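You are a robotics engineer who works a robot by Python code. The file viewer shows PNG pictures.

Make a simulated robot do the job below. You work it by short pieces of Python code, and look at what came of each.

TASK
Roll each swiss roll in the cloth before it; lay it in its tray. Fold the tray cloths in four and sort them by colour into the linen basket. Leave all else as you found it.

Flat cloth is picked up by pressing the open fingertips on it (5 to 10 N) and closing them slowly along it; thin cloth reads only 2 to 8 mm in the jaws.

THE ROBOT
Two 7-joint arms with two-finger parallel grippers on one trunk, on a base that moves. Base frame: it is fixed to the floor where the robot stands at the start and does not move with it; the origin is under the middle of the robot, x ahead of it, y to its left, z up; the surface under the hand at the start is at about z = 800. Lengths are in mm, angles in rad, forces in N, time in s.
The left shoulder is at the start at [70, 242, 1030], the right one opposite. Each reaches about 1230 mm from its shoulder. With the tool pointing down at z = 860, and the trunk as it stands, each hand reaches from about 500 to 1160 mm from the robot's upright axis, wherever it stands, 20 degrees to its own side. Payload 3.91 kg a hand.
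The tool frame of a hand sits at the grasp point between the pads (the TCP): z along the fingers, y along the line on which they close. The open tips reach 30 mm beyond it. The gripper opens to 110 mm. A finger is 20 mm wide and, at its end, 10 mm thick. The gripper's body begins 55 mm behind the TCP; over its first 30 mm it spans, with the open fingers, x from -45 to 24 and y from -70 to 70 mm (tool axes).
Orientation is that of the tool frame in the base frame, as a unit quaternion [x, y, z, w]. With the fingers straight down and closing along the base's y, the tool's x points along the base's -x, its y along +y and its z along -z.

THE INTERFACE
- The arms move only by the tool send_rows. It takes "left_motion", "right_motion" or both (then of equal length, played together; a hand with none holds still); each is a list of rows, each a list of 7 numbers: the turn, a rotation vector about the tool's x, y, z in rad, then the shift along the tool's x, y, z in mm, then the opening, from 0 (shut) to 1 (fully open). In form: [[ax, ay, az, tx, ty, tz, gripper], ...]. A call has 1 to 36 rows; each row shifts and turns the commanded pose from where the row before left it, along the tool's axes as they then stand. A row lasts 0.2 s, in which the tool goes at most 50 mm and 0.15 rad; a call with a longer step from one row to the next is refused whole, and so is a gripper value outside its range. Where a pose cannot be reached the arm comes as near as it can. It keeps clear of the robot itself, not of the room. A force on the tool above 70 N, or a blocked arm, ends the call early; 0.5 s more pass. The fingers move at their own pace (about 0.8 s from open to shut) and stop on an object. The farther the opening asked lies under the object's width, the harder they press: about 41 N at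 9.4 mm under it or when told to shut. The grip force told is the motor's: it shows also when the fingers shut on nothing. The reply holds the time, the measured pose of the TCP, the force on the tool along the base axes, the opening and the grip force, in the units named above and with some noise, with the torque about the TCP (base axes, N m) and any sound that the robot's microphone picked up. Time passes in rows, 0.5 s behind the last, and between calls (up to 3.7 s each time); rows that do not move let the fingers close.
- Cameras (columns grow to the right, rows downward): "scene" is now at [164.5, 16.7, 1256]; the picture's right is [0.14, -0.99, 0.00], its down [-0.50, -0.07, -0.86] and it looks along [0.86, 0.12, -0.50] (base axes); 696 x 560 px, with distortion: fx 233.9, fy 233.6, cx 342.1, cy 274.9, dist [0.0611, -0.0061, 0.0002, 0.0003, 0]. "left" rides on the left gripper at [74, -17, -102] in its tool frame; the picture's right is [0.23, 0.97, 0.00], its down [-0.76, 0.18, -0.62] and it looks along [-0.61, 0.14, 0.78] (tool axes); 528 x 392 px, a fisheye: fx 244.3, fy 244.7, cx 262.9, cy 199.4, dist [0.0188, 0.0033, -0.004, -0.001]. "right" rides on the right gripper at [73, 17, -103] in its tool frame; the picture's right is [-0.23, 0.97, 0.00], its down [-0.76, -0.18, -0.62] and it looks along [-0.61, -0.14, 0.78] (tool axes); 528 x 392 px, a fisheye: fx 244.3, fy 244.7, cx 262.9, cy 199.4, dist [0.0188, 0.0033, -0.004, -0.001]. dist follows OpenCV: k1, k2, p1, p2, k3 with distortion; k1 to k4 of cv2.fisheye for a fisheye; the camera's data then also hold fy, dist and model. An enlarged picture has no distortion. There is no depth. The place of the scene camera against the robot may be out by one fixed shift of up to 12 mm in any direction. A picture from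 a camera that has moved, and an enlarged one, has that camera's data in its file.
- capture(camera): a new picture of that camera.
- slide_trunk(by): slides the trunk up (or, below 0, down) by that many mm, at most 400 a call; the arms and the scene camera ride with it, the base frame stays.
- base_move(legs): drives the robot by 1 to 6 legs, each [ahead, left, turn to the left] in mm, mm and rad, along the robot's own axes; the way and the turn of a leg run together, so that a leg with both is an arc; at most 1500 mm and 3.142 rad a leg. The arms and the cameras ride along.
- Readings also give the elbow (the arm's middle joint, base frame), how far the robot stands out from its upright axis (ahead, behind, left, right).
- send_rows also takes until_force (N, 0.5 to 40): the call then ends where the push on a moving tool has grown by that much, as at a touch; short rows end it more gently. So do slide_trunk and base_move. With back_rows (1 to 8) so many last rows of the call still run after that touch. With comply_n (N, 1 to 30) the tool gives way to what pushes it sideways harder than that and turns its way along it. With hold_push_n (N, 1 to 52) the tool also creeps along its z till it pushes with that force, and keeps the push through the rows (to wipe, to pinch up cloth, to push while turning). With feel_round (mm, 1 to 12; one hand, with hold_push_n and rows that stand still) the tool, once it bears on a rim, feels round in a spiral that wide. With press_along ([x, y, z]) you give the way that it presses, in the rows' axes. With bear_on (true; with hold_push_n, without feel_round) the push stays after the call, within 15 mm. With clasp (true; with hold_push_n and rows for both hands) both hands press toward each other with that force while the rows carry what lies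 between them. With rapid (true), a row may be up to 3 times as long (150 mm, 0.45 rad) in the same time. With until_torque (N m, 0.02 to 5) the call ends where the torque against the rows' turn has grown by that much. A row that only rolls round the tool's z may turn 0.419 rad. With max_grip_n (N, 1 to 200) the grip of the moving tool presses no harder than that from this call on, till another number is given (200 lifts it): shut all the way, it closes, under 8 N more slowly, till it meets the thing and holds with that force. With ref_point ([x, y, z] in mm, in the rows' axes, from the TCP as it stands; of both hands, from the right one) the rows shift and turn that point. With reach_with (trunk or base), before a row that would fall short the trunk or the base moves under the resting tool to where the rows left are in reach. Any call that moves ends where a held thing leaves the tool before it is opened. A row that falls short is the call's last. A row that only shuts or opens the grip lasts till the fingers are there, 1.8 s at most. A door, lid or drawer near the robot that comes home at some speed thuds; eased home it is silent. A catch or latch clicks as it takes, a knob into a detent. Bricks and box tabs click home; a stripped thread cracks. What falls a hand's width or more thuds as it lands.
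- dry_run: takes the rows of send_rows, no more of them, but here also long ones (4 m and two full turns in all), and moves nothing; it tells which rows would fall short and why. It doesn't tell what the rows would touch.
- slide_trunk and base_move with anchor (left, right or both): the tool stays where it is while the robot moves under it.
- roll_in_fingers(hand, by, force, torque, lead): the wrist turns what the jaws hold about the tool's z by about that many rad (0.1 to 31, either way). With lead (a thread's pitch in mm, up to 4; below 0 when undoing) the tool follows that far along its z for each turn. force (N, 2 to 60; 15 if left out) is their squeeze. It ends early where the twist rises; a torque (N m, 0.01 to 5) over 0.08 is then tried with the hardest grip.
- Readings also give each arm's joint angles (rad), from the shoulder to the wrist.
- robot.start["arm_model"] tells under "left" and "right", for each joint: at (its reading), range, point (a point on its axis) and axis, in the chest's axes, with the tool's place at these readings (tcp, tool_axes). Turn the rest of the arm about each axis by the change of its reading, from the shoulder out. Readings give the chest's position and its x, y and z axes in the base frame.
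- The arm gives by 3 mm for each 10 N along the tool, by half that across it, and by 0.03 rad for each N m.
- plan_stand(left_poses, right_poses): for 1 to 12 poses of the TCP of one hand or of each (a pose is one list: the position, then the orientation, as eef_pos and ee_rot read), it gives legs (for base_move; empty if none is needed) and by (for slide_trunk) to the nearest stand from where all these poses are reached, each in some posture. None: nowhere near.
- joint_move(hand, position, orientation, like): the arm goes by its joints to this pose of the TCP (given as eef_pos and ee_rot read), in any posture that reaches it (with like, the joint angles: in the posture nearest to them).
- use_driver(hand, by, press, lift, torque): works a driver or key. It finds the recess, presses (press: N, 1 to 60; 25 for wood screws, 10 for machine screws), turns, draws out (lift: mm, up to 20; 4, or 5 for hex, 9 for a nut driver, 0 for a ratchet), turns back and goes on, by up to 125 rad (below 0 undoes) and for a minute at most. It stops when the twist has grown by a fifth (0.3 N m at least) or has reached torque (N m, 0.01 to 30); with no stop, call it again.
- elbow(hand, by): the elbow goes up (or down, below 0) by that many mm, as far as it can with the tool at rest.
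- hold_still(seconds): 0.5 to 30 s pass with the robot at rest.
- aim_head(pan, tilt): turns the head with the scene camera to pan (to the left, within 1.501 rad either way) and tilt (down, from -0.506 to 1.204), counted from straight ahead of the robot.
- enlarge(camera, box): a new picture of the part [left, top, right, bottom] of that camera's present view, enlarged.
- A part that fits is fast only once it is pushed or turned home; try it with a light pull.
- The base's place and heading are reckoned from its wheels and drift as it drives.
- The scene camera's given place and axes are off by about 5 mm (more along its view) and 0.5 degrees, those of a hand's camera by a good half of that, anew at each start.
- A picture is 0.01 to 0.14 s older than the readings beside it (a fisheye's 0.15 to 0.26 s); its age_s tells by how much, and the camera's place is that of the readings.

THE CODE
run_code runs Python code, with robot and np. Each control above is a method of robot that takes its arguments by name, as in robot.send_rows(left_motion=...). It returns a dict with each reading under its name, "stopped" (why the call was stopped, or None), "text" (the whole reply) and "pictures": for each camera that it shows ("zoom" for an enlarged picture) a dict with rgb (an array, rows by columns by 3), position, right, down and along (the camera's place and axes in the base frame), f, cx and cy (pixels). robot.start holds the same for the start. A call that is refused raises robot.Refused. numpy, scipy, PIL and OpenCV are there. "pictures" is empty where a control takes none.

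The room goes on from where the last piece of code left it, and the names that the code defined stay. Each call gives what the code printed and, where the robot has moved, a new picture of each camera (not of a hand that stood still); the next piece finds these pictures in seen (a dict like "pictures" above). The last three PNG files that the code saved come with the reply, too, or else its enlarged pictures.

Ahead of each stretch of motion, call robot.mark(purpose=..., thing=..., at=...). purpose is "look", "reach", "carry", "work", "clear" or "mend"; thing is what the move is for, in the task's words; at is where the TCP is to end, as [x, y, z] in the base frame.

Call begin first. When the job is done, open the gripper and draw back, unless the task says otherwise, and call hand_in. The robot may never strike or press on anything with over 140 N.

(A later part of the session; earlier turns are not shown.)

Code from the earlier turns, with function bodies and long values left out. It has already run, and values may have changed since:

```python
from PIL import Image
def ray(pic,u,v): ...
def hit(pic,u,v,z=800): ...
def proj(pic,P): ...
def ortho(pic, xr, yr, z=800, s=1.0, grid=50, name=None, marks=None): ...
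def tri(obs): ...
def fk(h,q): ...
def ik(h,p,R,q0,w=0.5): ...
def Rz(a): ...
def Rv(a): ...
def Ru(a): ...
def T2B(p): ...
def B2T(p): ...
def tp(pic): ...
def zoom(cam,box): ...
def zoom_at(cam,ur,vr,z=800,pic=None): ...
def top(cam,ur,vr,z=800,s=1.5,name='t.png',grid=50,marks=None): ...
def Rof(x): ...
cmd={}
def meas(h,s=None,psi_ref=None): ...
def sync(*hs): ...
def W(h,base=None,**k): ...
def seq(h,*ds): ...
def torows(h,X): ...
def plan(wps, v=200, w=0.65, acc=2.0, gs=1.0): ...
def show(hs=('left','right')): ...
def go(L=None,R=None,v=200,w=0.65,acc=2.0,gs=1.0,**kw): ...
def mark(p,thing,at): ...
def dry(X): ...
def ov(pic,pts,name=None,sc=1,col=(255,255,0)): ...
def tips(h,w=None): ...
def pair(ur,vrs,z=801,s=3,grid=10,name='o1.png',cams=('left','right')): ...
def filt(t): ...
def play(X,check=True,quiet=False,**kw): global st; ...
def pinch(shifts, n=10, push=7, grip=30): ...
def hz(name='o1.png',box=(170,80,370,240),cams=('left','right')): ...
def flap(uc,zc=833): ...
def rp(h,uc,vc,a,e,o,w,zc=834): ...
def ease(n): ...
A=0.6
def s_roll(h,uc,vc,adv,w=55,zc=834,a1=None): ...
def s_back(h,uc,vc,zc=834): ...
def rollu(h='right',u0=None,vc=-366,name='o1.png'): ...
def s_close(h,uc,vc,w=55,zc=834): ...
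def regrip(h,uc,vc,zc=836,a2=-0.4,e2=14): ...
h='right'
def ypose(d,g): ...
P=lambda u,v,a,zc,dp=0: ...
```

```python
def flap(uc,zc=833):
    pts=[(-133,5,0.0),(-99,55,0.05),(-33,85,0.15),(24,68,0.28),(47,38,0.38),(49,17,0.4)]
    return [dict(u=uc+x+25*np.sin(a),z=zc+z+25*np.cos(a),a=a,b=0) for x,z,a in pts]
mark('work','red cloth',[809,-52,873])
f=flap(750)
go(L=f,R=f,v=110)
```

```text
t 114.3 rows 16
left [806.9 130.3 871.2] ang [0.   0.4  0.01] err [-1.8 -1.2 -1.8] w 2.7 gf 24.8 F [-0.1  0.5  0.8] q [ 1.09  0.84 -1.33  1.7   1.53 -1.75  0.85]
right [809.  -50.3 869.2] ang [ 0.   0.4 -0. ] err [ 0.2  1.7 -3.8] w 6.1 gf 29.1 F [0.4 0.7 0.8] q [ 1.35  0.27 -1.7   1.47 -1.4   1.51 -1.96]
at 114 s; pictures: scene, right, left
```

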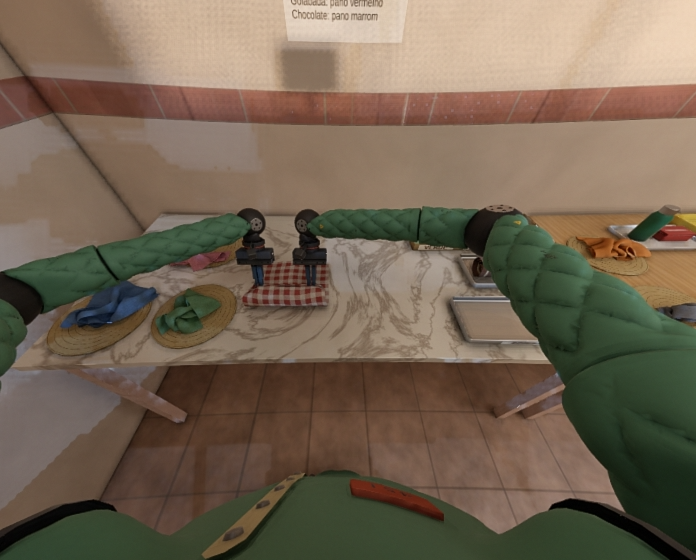

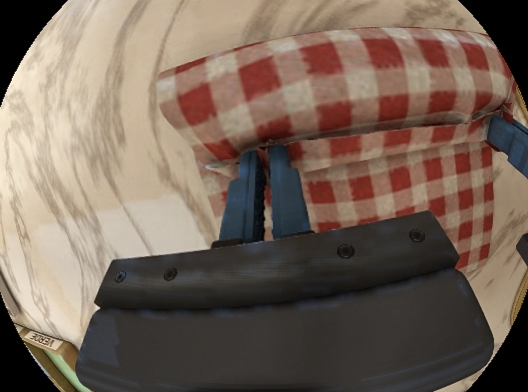

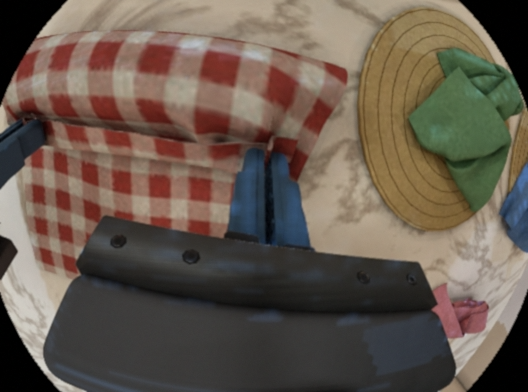

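```python
mark('clear','red cloth',[840,-58,900])
n=6
X={'left':[W('left',dv=8*k/n,du=6*(k/n)**2,g=0.05+0.27*k/n) for k in range(1,n+1)],'right':[W('right',dv=-8*k/n,du=6*(k/n)**2,g=0.05+0.27*k/n) for k in range(1,n+1)]}
play(X,check=False,quiet=True)
go(L=[dict(du=25,dz=0),dict(du=10,dz=55,dv=30),dict(u=760,v=340,z=990,a=0,psi=-0.3)],
   R=[dict(du=25,dz=0),dict(du=10,dz=55,psi=-0.15),dict(u=770,v=28,z=930,a=0,psi=-1.57,g=0.95)],v=160)
ps=pair((680,870),[(-130,190)],z=833,grid=20,cams=('right',))
z=zoom_at('left',(690,860),(0,200),833);Image.fromarray(z['rgb'][::-1,::-1]).resize((700,700)).save('o2.png')
```

```text
t 120.0 rows 17
left [758.5 338.5 988.2] ang [-0.3 -0.   0. ] err [-1.5 -1.5 -1.8] w 35.0 gf 0.1 F [-0.3  0.7  0.2] q [ 1.09  1.3  -1.2   1.97  1.41 -1.52  0.35]
right [768.4  30.9 929. ] ang [-1.57  0.   -0.  ] err [-1.6  2.9 -1. ] w 107.3 gf 0.1 F [-0.5 -0.8 -0.3] q [ 1.53  0.18 -1.82  1.69 -1.64  1.32 -0.06]
at 120 s; pictures: scene, right, left, o1.png, o2.png
```

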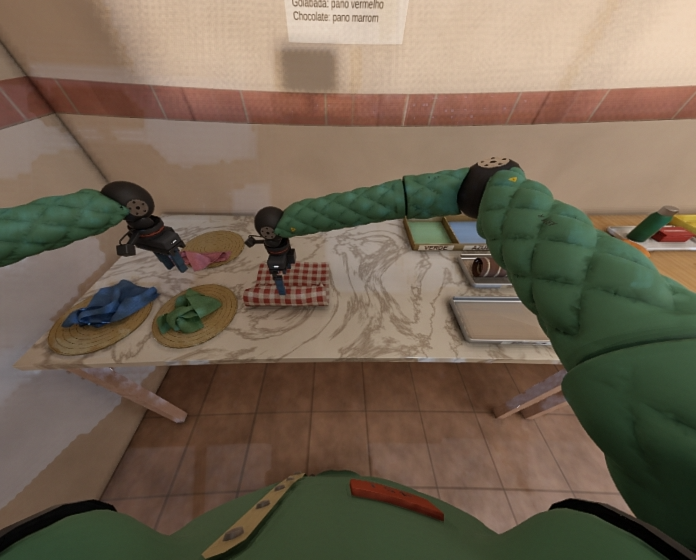

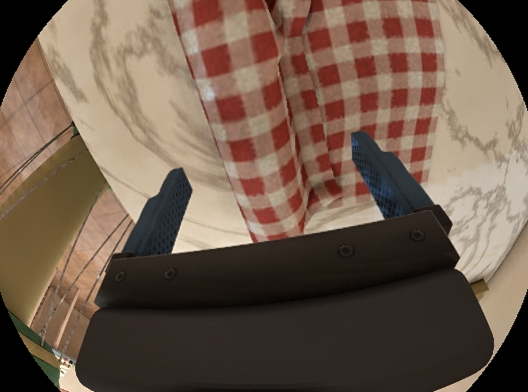

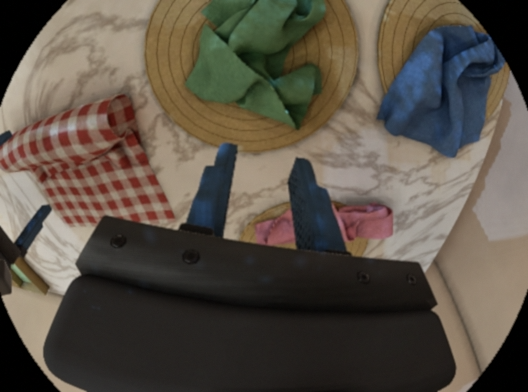

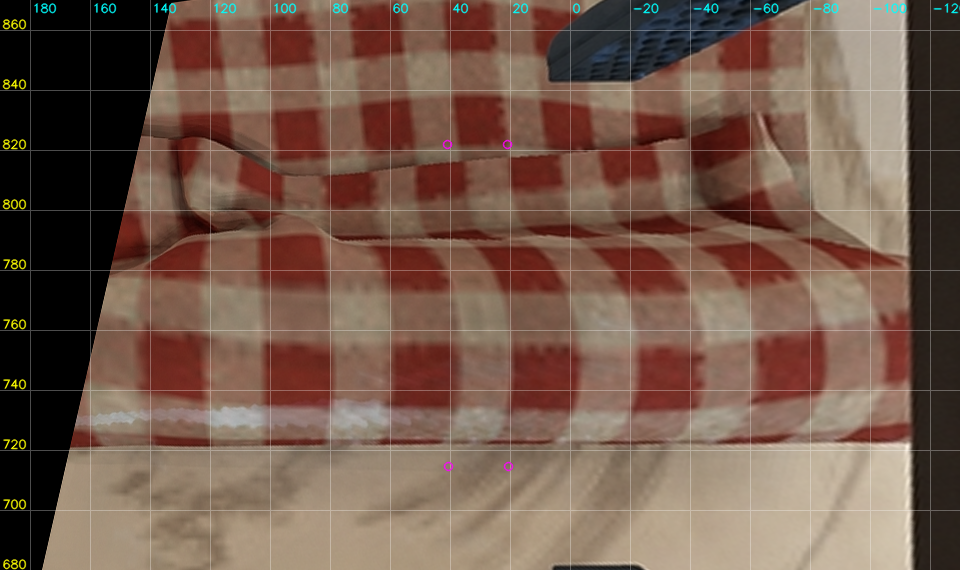

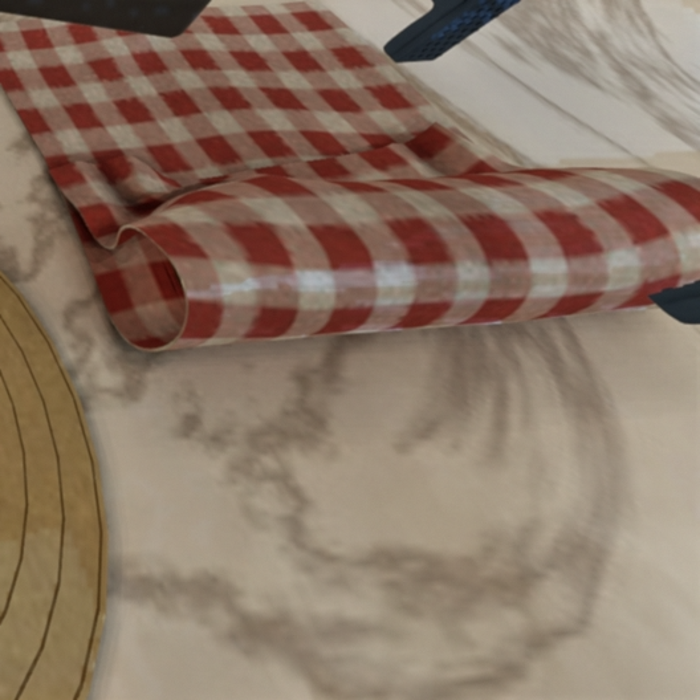

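```python
sync('right');h='right'
uc,vc=756,31
mark('reach','goiabada swiss roll in its cloth',rp(h,uc,vc,0.25,7,0,55))
play(plan({h:[rp(h,uc,vc,0.2,-30,0,95),rp(h,uc,vc,0.25,5,0,88)]},v=110),quiet=True)
sync(h)
mark('work','goiabada swiss roll in its cloth',rp(h,uc+12,vc,A,7,0,55))
X=[rp(h,uc,vc,0.25,7,0,74),rp(h,uc,vc,0.25,7,0,55),rp(h,uc,vc,0.25,7,0,55)]
X+=[rp(h,uc-31*f,vc,0.25-0.9*f,7,0,55,834+8*f) for f in ease(8)]
play({h:X},max_grip_n=10)
z=zoom_at('left',(670,840),(0,200),833);Image.fromarray(z['rgb'][::-1,::-1]).resize((700,700)).save('o2.png')
```

```text
t 125.8 rows 11
right [709.1  29.7 861.6] ang [-1.58 -0.64 -0.  ] err [-2.  -1.3  1.3] w 67.9 gf 10.5 F [ 0.6 -0.1 -3.2] q [ 1.54  0.08 -2.07  1.94 -2.42  1.4   0.54]
at 126 s; pictures: scene, right, o2.png
```

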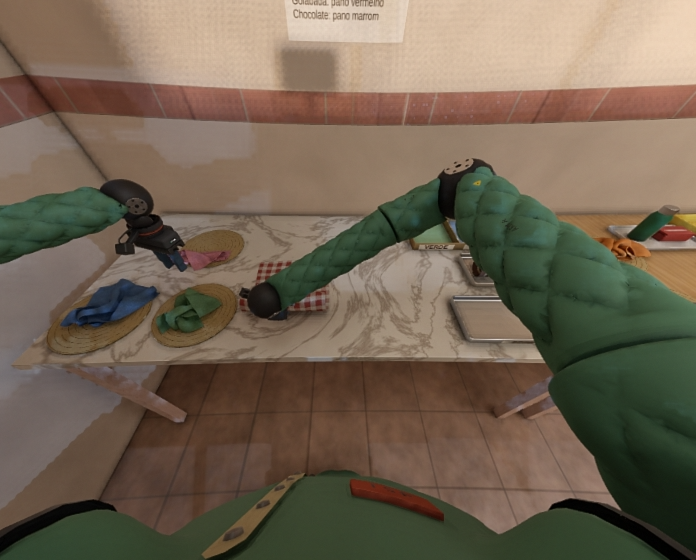

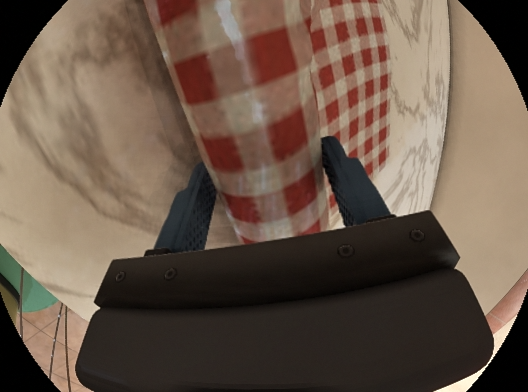

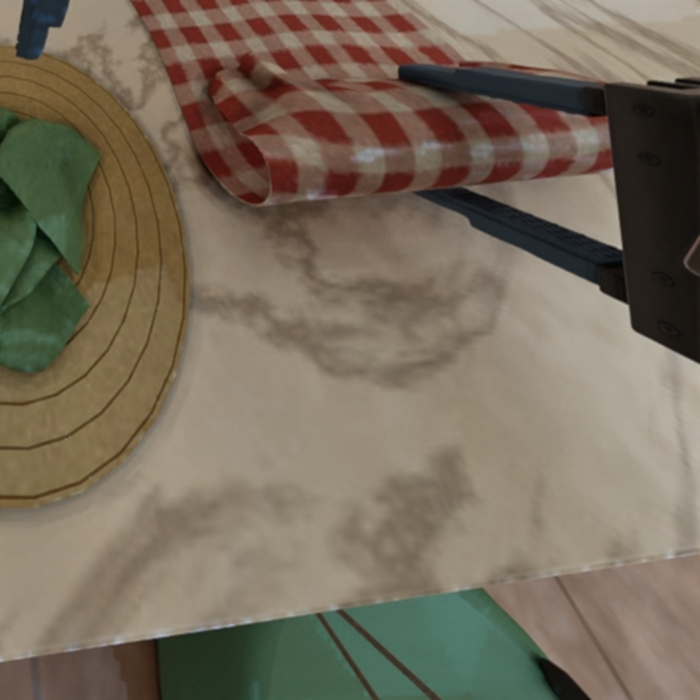

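```python
X=[rp(h,uc-31+46*f,vc,-0.65+1.25*f,7,0,55,842-8*f) for f in ease(10)]
play({h:X});uc=uc+15
z=zoom_at('left',(700,870),(0,200),833);Image.fromarray(z['rgb'][::-1,::-1]).resize((700,700)).save('o2.png')
```

```text
t 128.4 rows 10
right [784.2  30.9 854.3] ang [-1.58  0.6   0.01] err [ 0.2 -0.1  1.3] w 68.0 gf 11.6 F [-0.1 -0.8 -1.1] q [ 1.35  0.11 -1.75  1.3  -1.18  1.53 -0.42]
at 128 s; pictures: scene, right, o2.png
```

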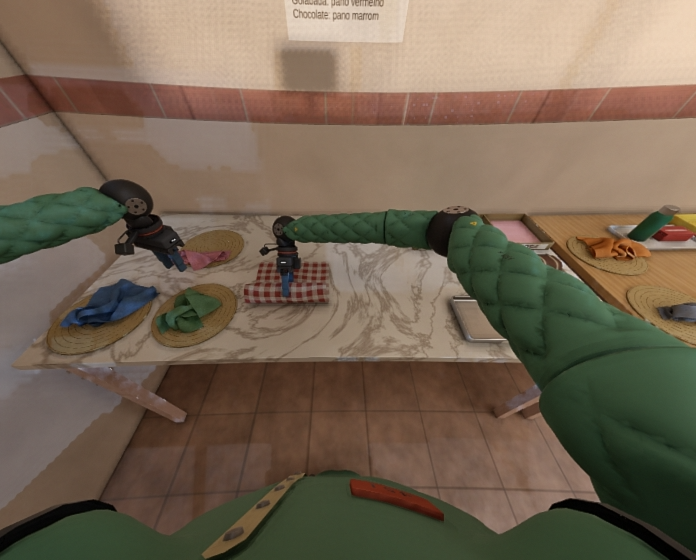

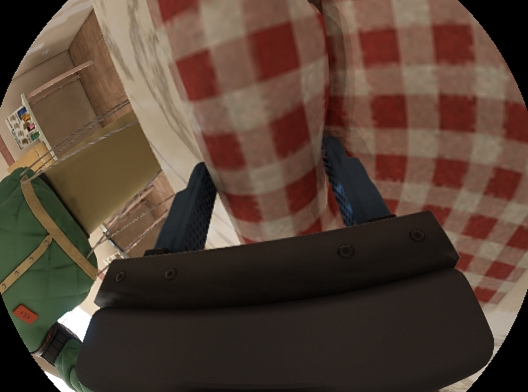

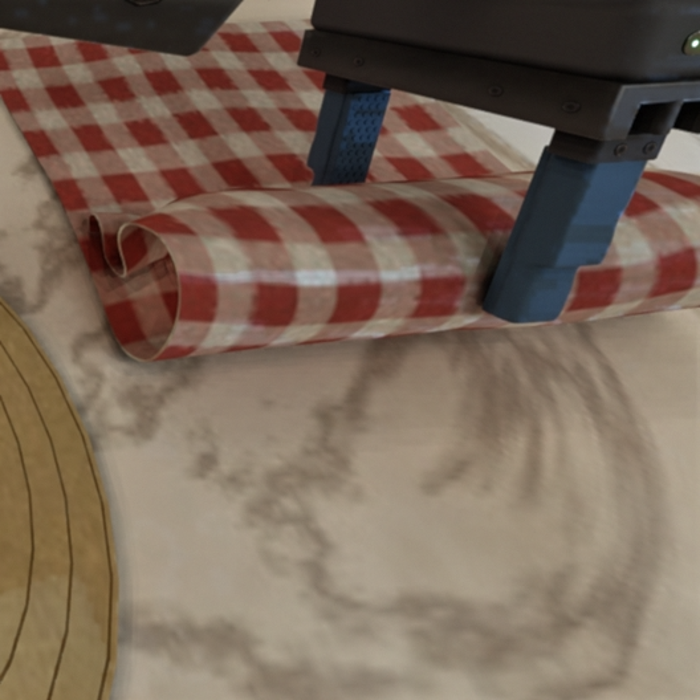

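```python
mark('work','goiabada swiss roll in its cloth',rp(h,uc+105,vc,A,7,0,55))
for adv,zc in ((41,835),(34,835.5),(30,836)):
    play({h:s_back(h,uc,vc,zc)+s_close(h,uc,vc,zc=zc)+s_roll(h,uc,vc,adv,zc=zc)});uc+=adv
print(uc)
ps=pair((860,1060),[(-40,140)],z=801,grid=20,cams=('right',))
z=zoom_at('left',(uc-70,uc+120),(-50,200),833);Image.fromarray(z['rgb'][::-1,::-1]).resize((700,700)).save('o2.png')
```

```text
t 135.5 rows 27
right [824.1  30.4 855.8] ang [-1.58  0.6   0.01] err [-0.9 -0.6  1.8] w 68.2 gf 9.5 F [ 0.7 -0.5 -0.9] q [ 1.36  0.07 -1.77  1.17 -1.15  1.57 -0.51]
t 143.0 rows 27
right [857.6  29.3 856.4] ang [-1.57  0.6   0.01] err [-1.4 -1.7  1.9] w 67.8 gf 6.7 F [ 0.5 -0.8 -1.4] q [ 1.38  0.03 -1.79  1.06 -1.12  1.58 -0.58]
t 150.7 rows 27
right [887.4  28.5 856.1] ang [-1.57  0.6   0.01] err [-1.5 -2.5  1.1] w 67.3 gf 9.6 F [ 0.4  0.4 -1.1] q [ 1.39 -0.01 -1.82  0.95 -1.09  1.61 -0.66]
876
at 151 s; pictures: scene, right, o1.png, o2.png
```

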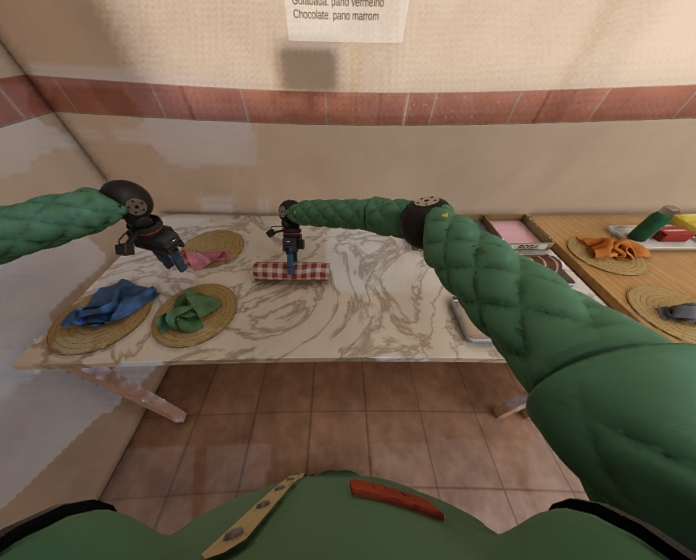

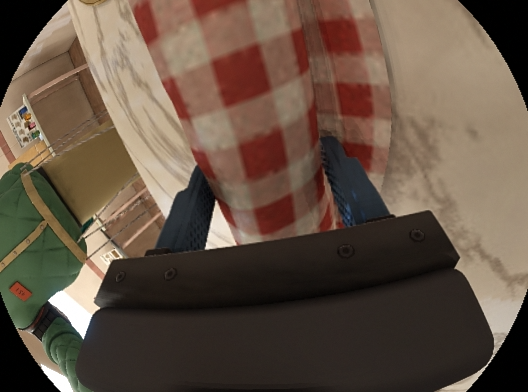

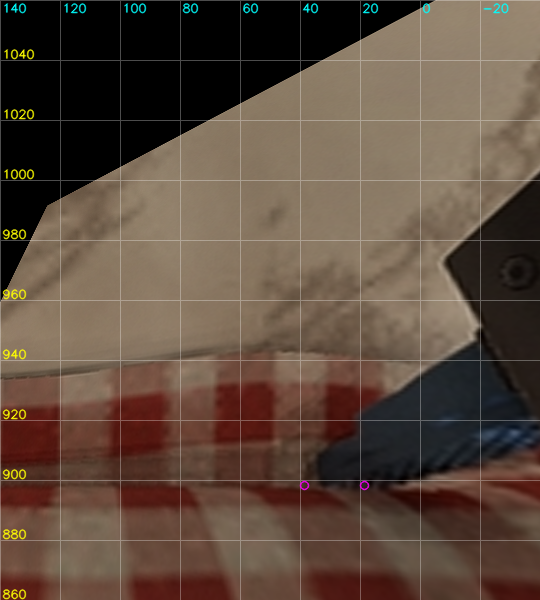

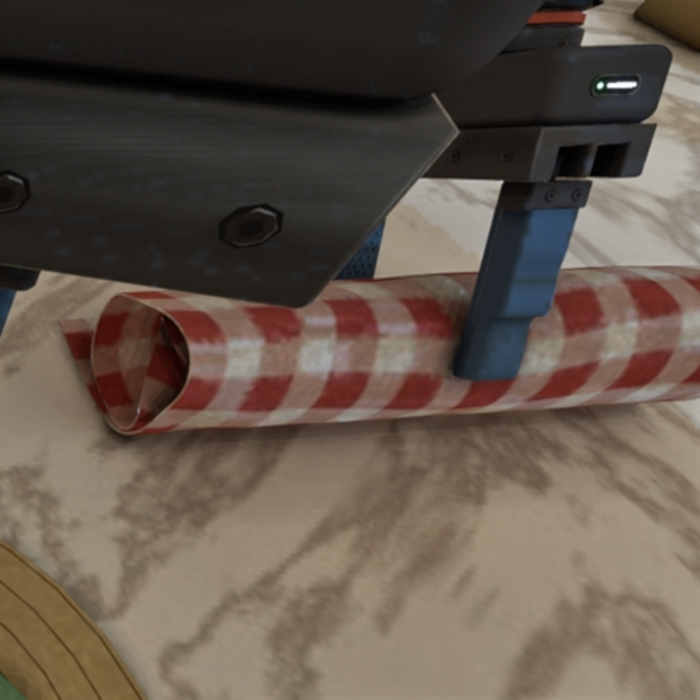

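```python
print(uc, vc, cmd['right'])
play({h:s_back(h,uc,vc,836)+s_close(h,uc,vc,zc=836)+s_roll(h,uc,vc,25,zc=836)});uc+=25
ps=pair((860,1000),[(-40,140)],z=801,grid=20,cams=('right',),name='o2.png')
play({h:regrip(h,uc,vc,a2=-0.3)},max_grip_n=12)
mark('carry','goiabada swiss roll in its cloth',[678,-717,859])
X=plan({h:[rp(h,uc,vc-2,-0.15,14,0,55,856),rp(h,uc-25,vc-80,0.05,14,0,55,908),rp(h,725,-630,0.12,14,0,55,914),rp(h,711,-716,0.12,14,0,55,892)]},v=190)
play(X)
ps=pair((570,800),[(-930,-500)],z=825,s=2,grid=20,cams=('scene',))
```

```text
876 31 [889.   31.  855.   -1.6   0.6   0.    0.5]
t 158.1 rows 27
right [912.3  28.7 856. ] ang [-1.57  0.6   0.01] err [-1.6 -2.3  1. ] w 66.9 gf 10.5 F [ 0.1 -0.3 -3. ] q [ 1.4  -0.06 -1.85  0.84 -1.06  1.63 -0.72]
t 163.2 rows 16
right [895.7  28.5 851.3] ang [-1.57 -0.29 -0.  ] err [-0.6 -2.5  0. ] w 69.7 gf 10.3 F [-0.6 -0.4  0.4] q [ 1.63  0.05 -2.12  1.46 -1.79  0.99 -0.03]
t 169.4 rows 25
right [ 709.7 -715.3  906.6] ang [-1.58  0.12  0.01] err [-3.3  0.7 -1.3] w 69.5 gf 9.6 F [-0.7 -0.5 -3.5] q [ 1.72  1.36 -2.1   1.87 -1.59  1.3  -1.06]
at 169 s; pictures: scene, right, o2.png, o1.png
```

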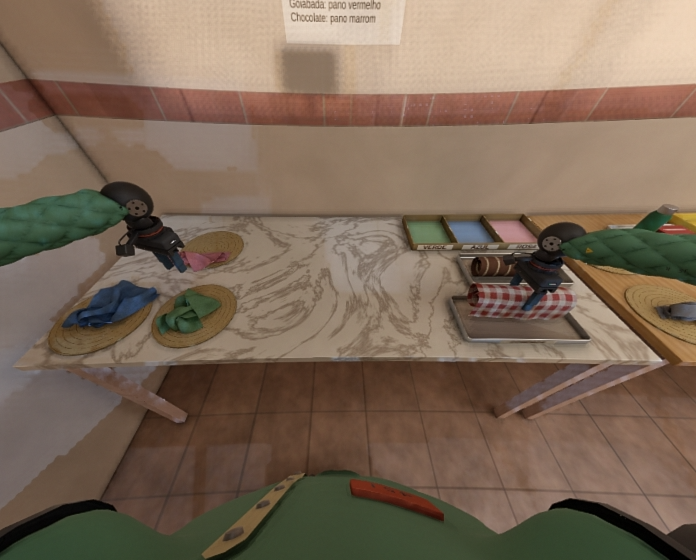

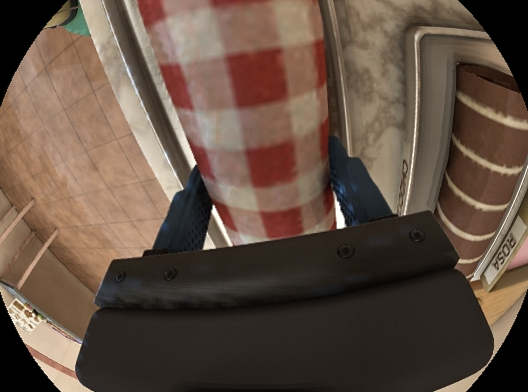

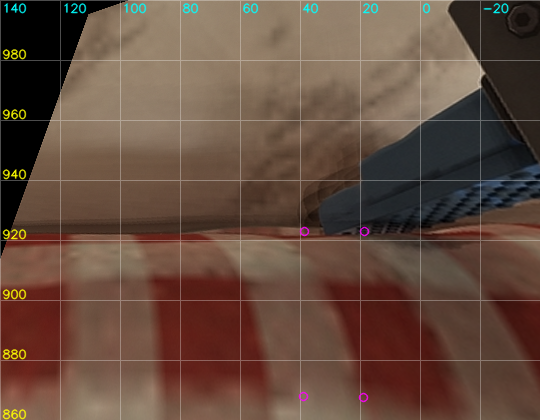

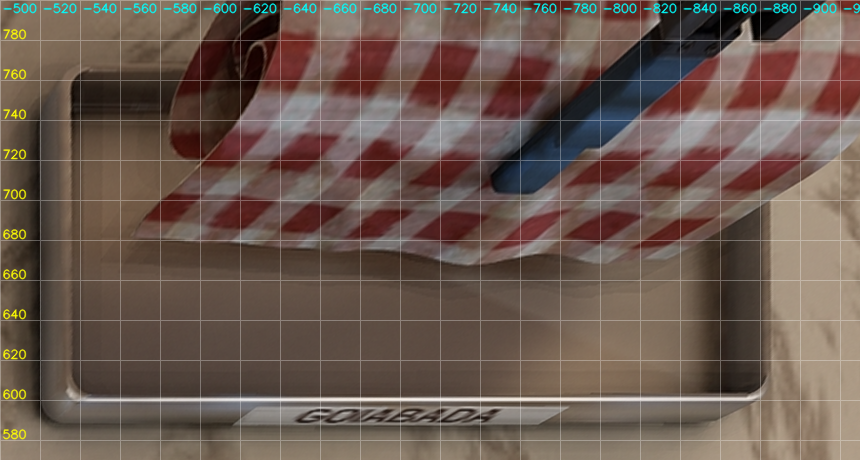

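```python
sync('right')
play(plan({h:[rp(h,711,-717,0.12,14,0,55,867),rp(h,693,-717,0.1,14,0,55,853),rp(h,673,-717,0.08,14,0,55,844)]},v=70))
z=zoom('scene',[440,260,600,360]);Image.fromarray(z['rgb']).save('o1.png')
```

```text
t 171.5 rows 8
right [ 675.  -717.9  860.2] ang [-1.57  0.08  0.  ] err [ 0.7 -0.9  0.3] w 69.5 gf 10.0 F [-0.1  0.4 -2.5] q [ 1.65  1.4  -2.11  1.92 -1.68  1.2  -1.05]
at 172 s; pictures: scene, right, o1.png
```

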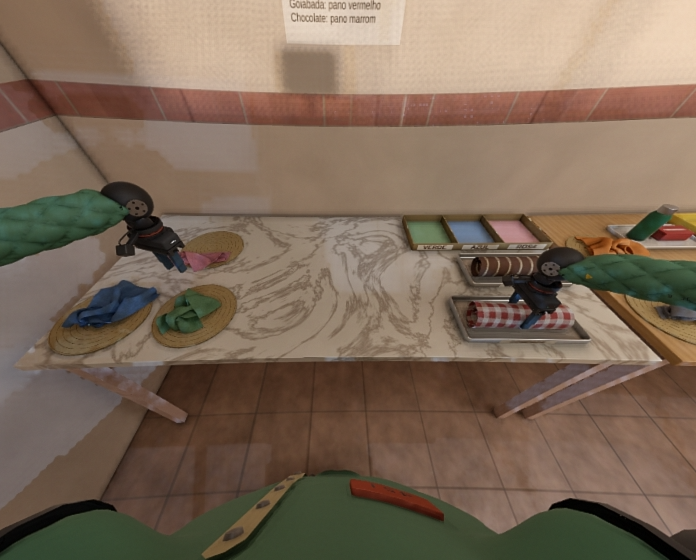

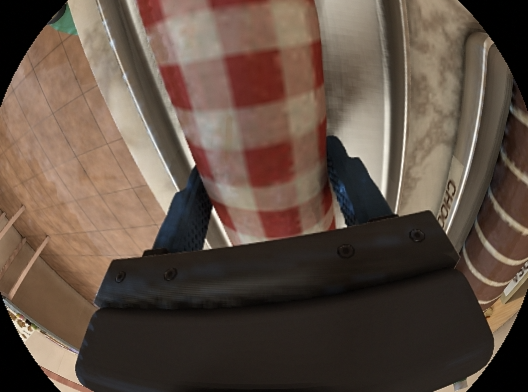

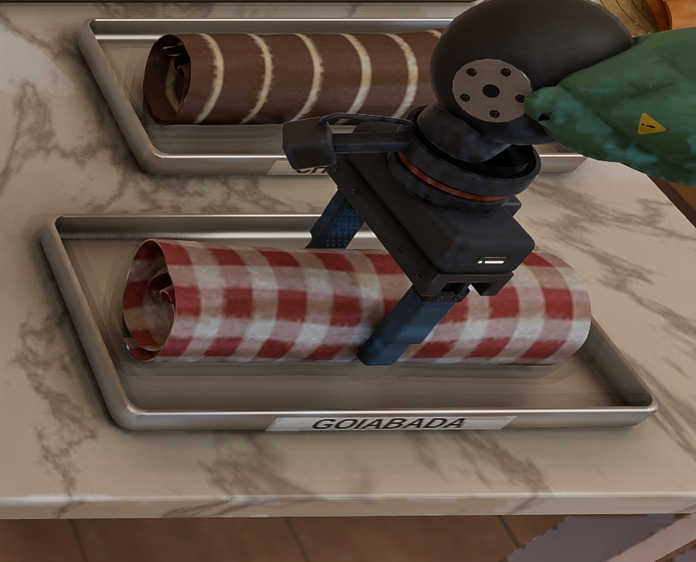

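```python
g_s=zoom_at('scene',(620,860),(240,490),815);Image.fromarray(g_s['rgb']).save('o1.png')
g_l=zoom_at('left',(620,830),(250,470),815)
def bright(im,gm=0.75): return (255*(np.asarray(im)/255.)**gm).astype(np.uint8)
Image.fromarray(bright(ortho(g_l,(600,840),(240,480),815,4,20))).save('o2.png')
Image.fromarray(bright(ortho(g_s,(600,840),(240,480),815,4,20))).save('o3.png')
```

```text
at 172 s; pictures: o1.png, o2.png, o3.png
```

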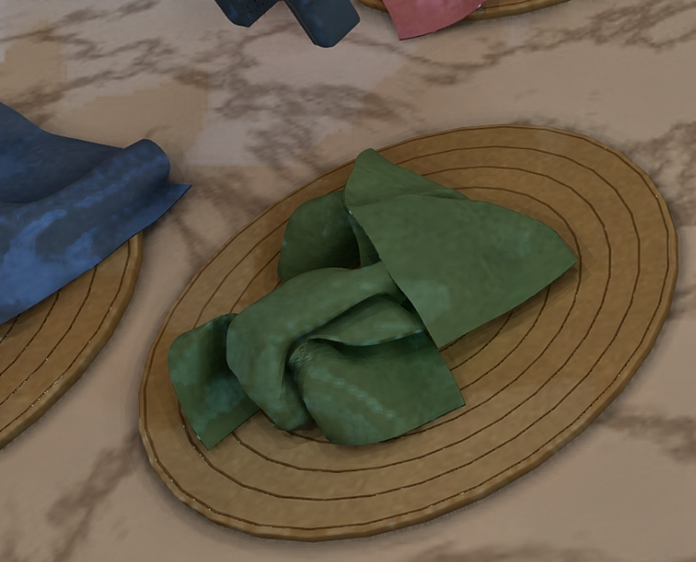

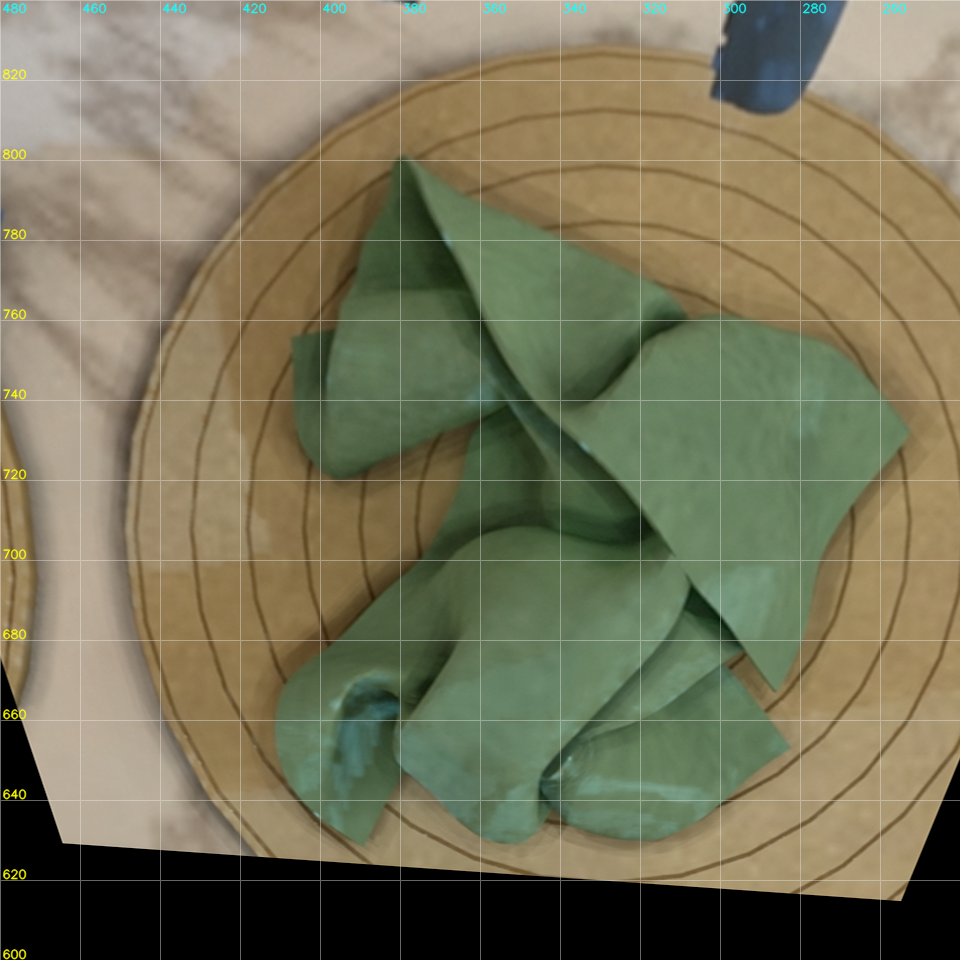

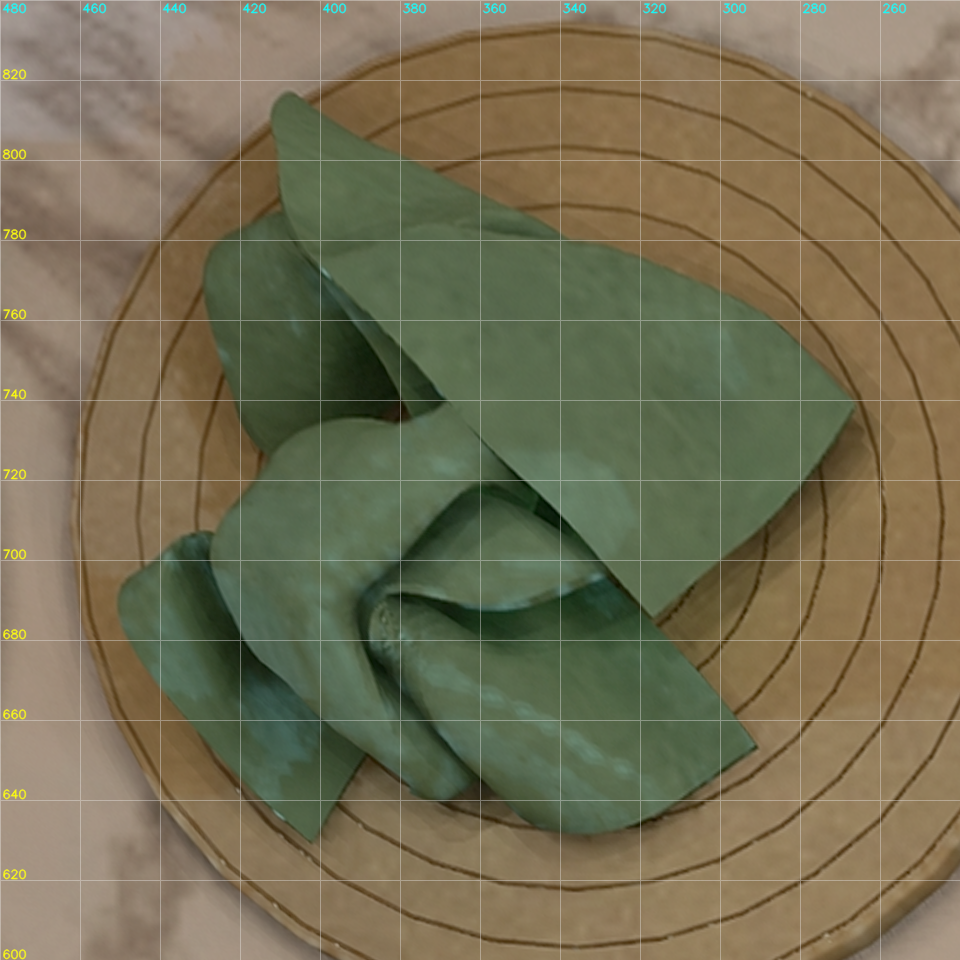

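```python
mark('clear','goiabada swiss roll in its cloth',[678,-717,930])
play({h:[W(h,dz=-2,g=g) for g in (0.6,0.66,0.72,0.79,0.86)]},check=False,quiet=True)
sync()
mark('reach','green tray cloth',[646,308,838])
go(R=[dict(du=3,dz=70),dict(u=700,v=-600,z=990,a=0),dict(u=760,v=-450,z=1060,b=0.5,g=0.5)],
   L=[dict(du=-15,dz=-5),dict(u=680,v=318,z=940,psi=0.25),dict(u=644,v=308,z=890,psi=0.67,a=0,b=0,g=0.3)])
z=zoom('scene',[440,230,600,360]);Image.fromarray(z['rgb']).save('o2.png')
ps=pair((600,720),[(250,370)],z=809,s=6,grid=10,cams=('left',))
```

```text
t 175.9 rows 13
left [644.7 309.2 890.4] ang [ 0.67  0.01 -0.  ] err [0.7 1.2 0.4] w 32.7 gf 0.1 F [ 0.5 -0.1  0.9] q [ 0.92  1.41 -1.29  2.16  1.28 -1.32  1.45]
right [ 758.4 -446.6 1059.9] ang [-1.57 -0.    0.5 ] err [-1.6  3.4 -0.1] w 75.9 gf 0.1 F [ 0.4 -0.5 -0.3] q [ 1.73  1.18 -1.86  2.03 -1.21  1.06 -0.87]
at 176 s; pictures: scene, right, left, o2.png, o1.png
```

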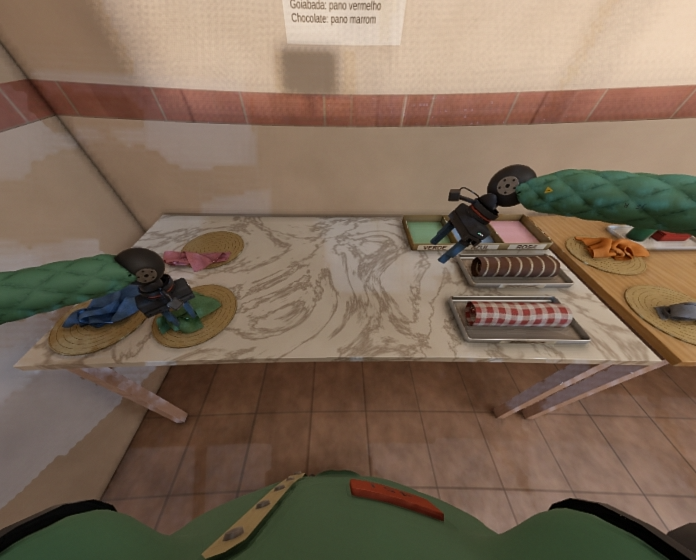

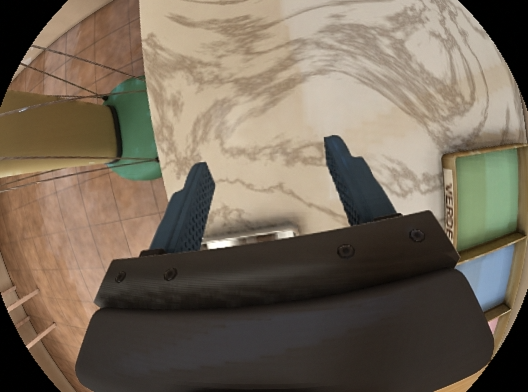

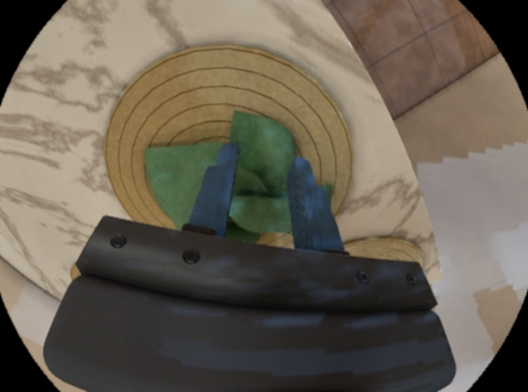

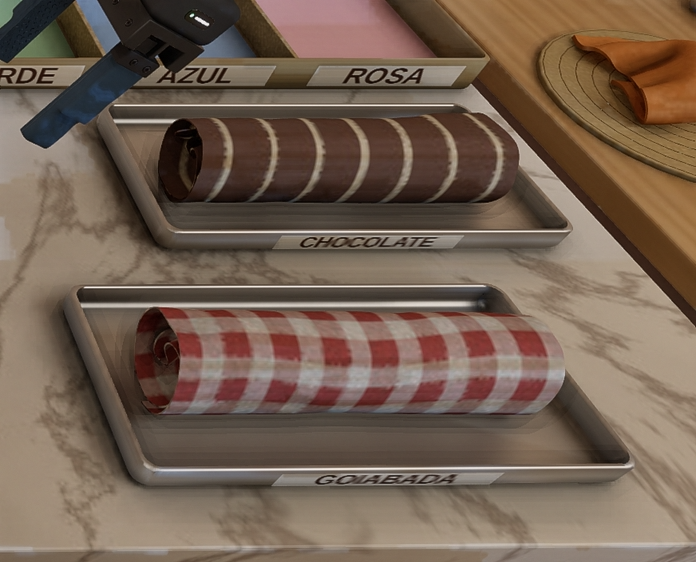

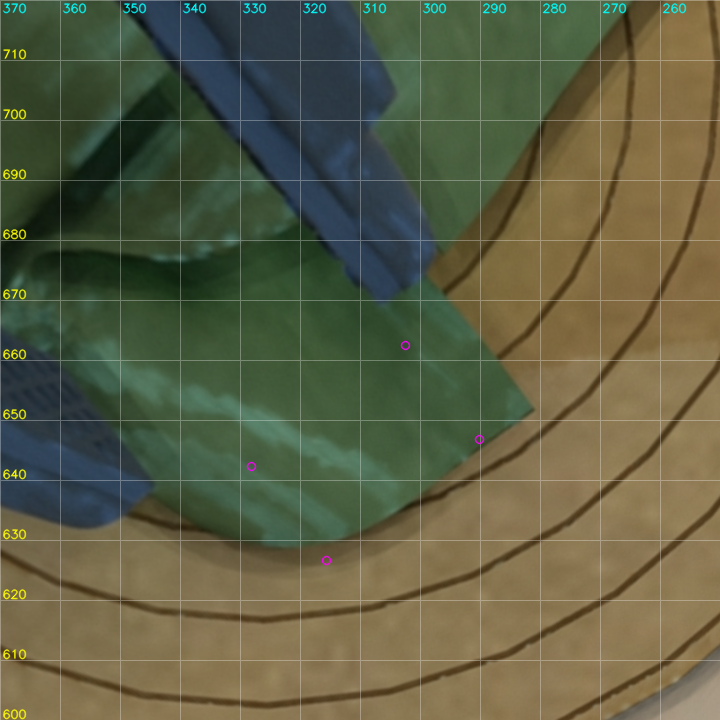

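```python
sync('left')
go(L=[dict(u=646,v=309,z=843)],v=80,acc=1,quiet=True)
play({'left':[cmd['left']]*4},check=False,hold_push_n=7)
sync('left')
mark('work','green tray cloth',[646,309,838])
pinch({'left':(0,0)},n=8)
hz(cams=('left',))
```

```text
t 179.1 rows 4
left [644.5 308.5 838. ] ang [0.67 0.   0.  ] err [-1.5 -0.5 -5. ] w 32.7 gf 0.3 F [0.8 0.5 6.4] q [ 0.9   1.37 -1.35  2.11  1.22 -1.26  1.46]
t 190.5 rows 10
left [644.6 307.6 839.4] ang [ 0.67  0.   -0.  ] err [ 0.1 -0.8  1.4] w 2.6 gf 25.1 F [0.  0.6 8.6] q [ 0.89  1.37 -1.35  2.11  1.22 -1.26  1.46]
at 191 s; pictures: scene, right, left, o1.png
```

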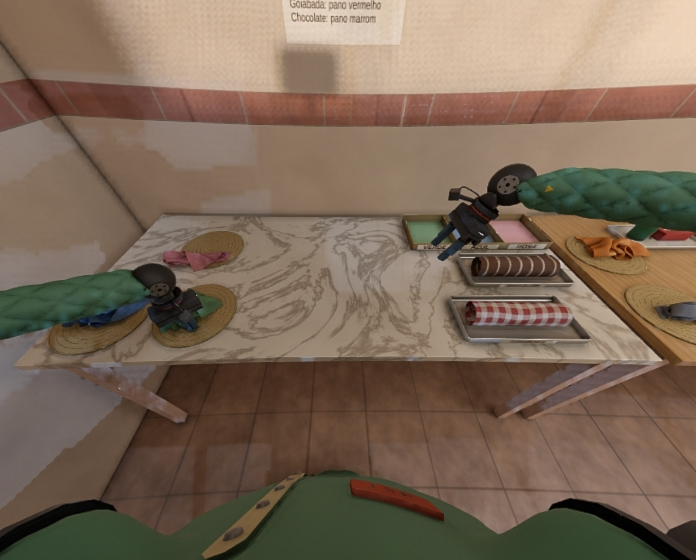

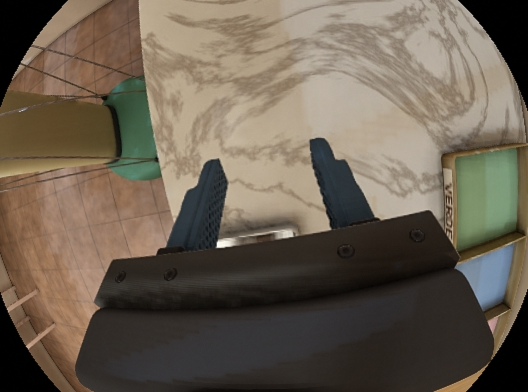

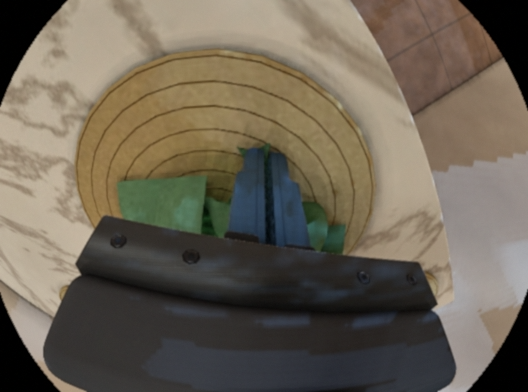

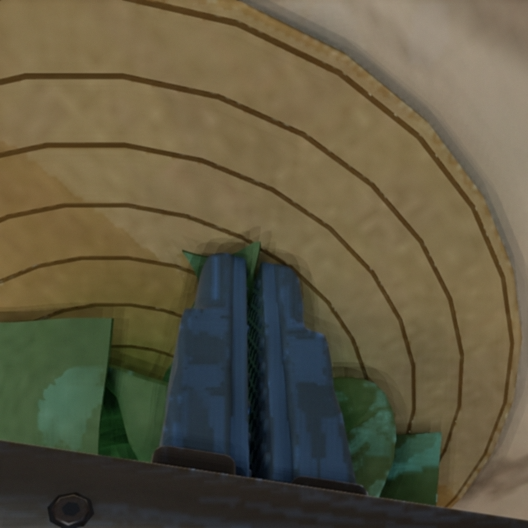

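```python
mark('carry','green tray cloth',[780,-40,1270])
go(L=[dict(dz=60,du=5),dict(u=680,v=310,z=1080,psi=0.0,b=-0.15),dict(u=730,v=200,z=1240,psi=-0.9,b=-0.45),dict(u=780,v=-40,z=1280,psi=-1.57,b=-0.55)],v=190,acc=3,max_grip_n=40)
st=robot.hold_still(seconds=1.0)
def cz(cam,c,r,name=None):
    # zoom on a sphere
    pic=tp(robot.capture(camera=cam)['pictures'][cam]);c=np.array(c,float)
    P=[c+r*np.array(pic[k])*s for k in('right','down') for s in(-1,1)]
    uv=proj(pic,P);H,Wd=pic['rgb'].shape[:2]
    z=zoom(cam,[max(0,uv[:,0].min()),max(0,uv[:,1].min()),min(Wd,uv[:,0].max()),min(H,uv[:,1].max())])
    if name: Image.fromarray(bright(z['rgb'])).save(name)
    return z
zs=cz('scene',[780,-50,1070],210,'o1.png')
```

```text
t 196.6 rows 25
left [ 780.2  -39.  1275.8] ang [-1.57  0.   -0.55] err [ 0.2  1.  -4.2] w 2.4 gf 41.1 F [-0.6  0.2 -0.1] q [ 1.37  0.8  -0.98  1.99  1.82 -1.52 -0.36]
at 198 s; pictures: scene, left, o1.png
```

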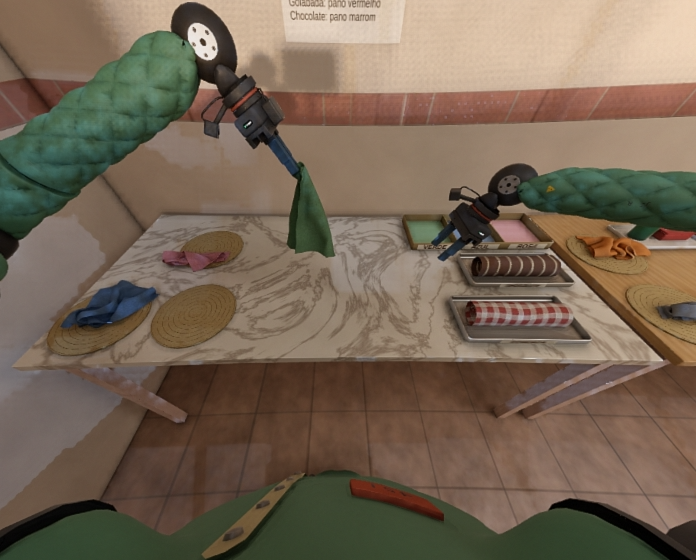

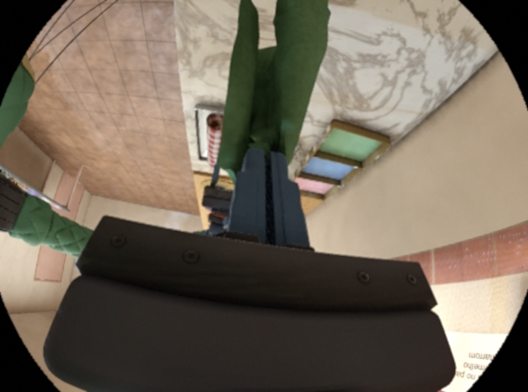

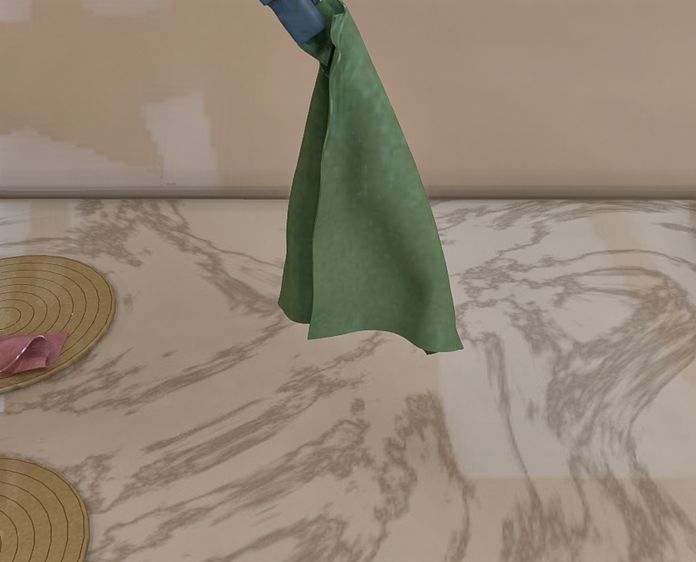

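```python
zl=zoom('left',[180,0,380,200]);Image.fromarray(bright(zl['rgb'])).save('o2.png')
r=robot.capture(camera='right')['pictures']['right'];print(proj(tp(r),[[780,-50,1050],[780,-50,900]]))
zs2=zoom('scene',[270,215,350,275]);Image.fromarray(bright(zs2['rgb'])).save('o1.png')
print(zs['position'])
for u,v in ((309,339),(278,303),(463,349),(428,354)):
    d=ray(zs,u,v)[0];print([zs['position']+d*(uu-zs['position'][0])/d[0] for uu in (700,740,780,820)])
```

```text
[[ 215.7 -141.8]
 [ 237.5  -74.3]]
[ 244.3 -150.8 1478.5]
[array([ 700. ,  -32.4, 1083. ]), array([ 740. ,  -22. , 1048.3]), array([ 780. ,  -11.6, 1013.6]), array([820. ,  -1.3, 978.9])]
[array([ 700. ,  -16.9, 1114. ]), array([ 740. ,   -5.1, 1082. ]), array([ 780. ,    6.6, 1050. ]), array([ 820. ,   18.4, 1018. ])]
[array([ 700. , -136. , 1073.3]), array([ 740. , -134.7, 1037.8]), array([ 780. , -133.4, 1002.2]), array([ 820. , -132.1,  966.6])]
[array([ 700. , -111.9, 1068.9]), array([ 740. , -108.5, 1033. ]), array([ 780. , -105.1,  997. ]), array([ 820. , -101.6,  961.1])]
at 202 s; pictures: o2.png, o1.png
```

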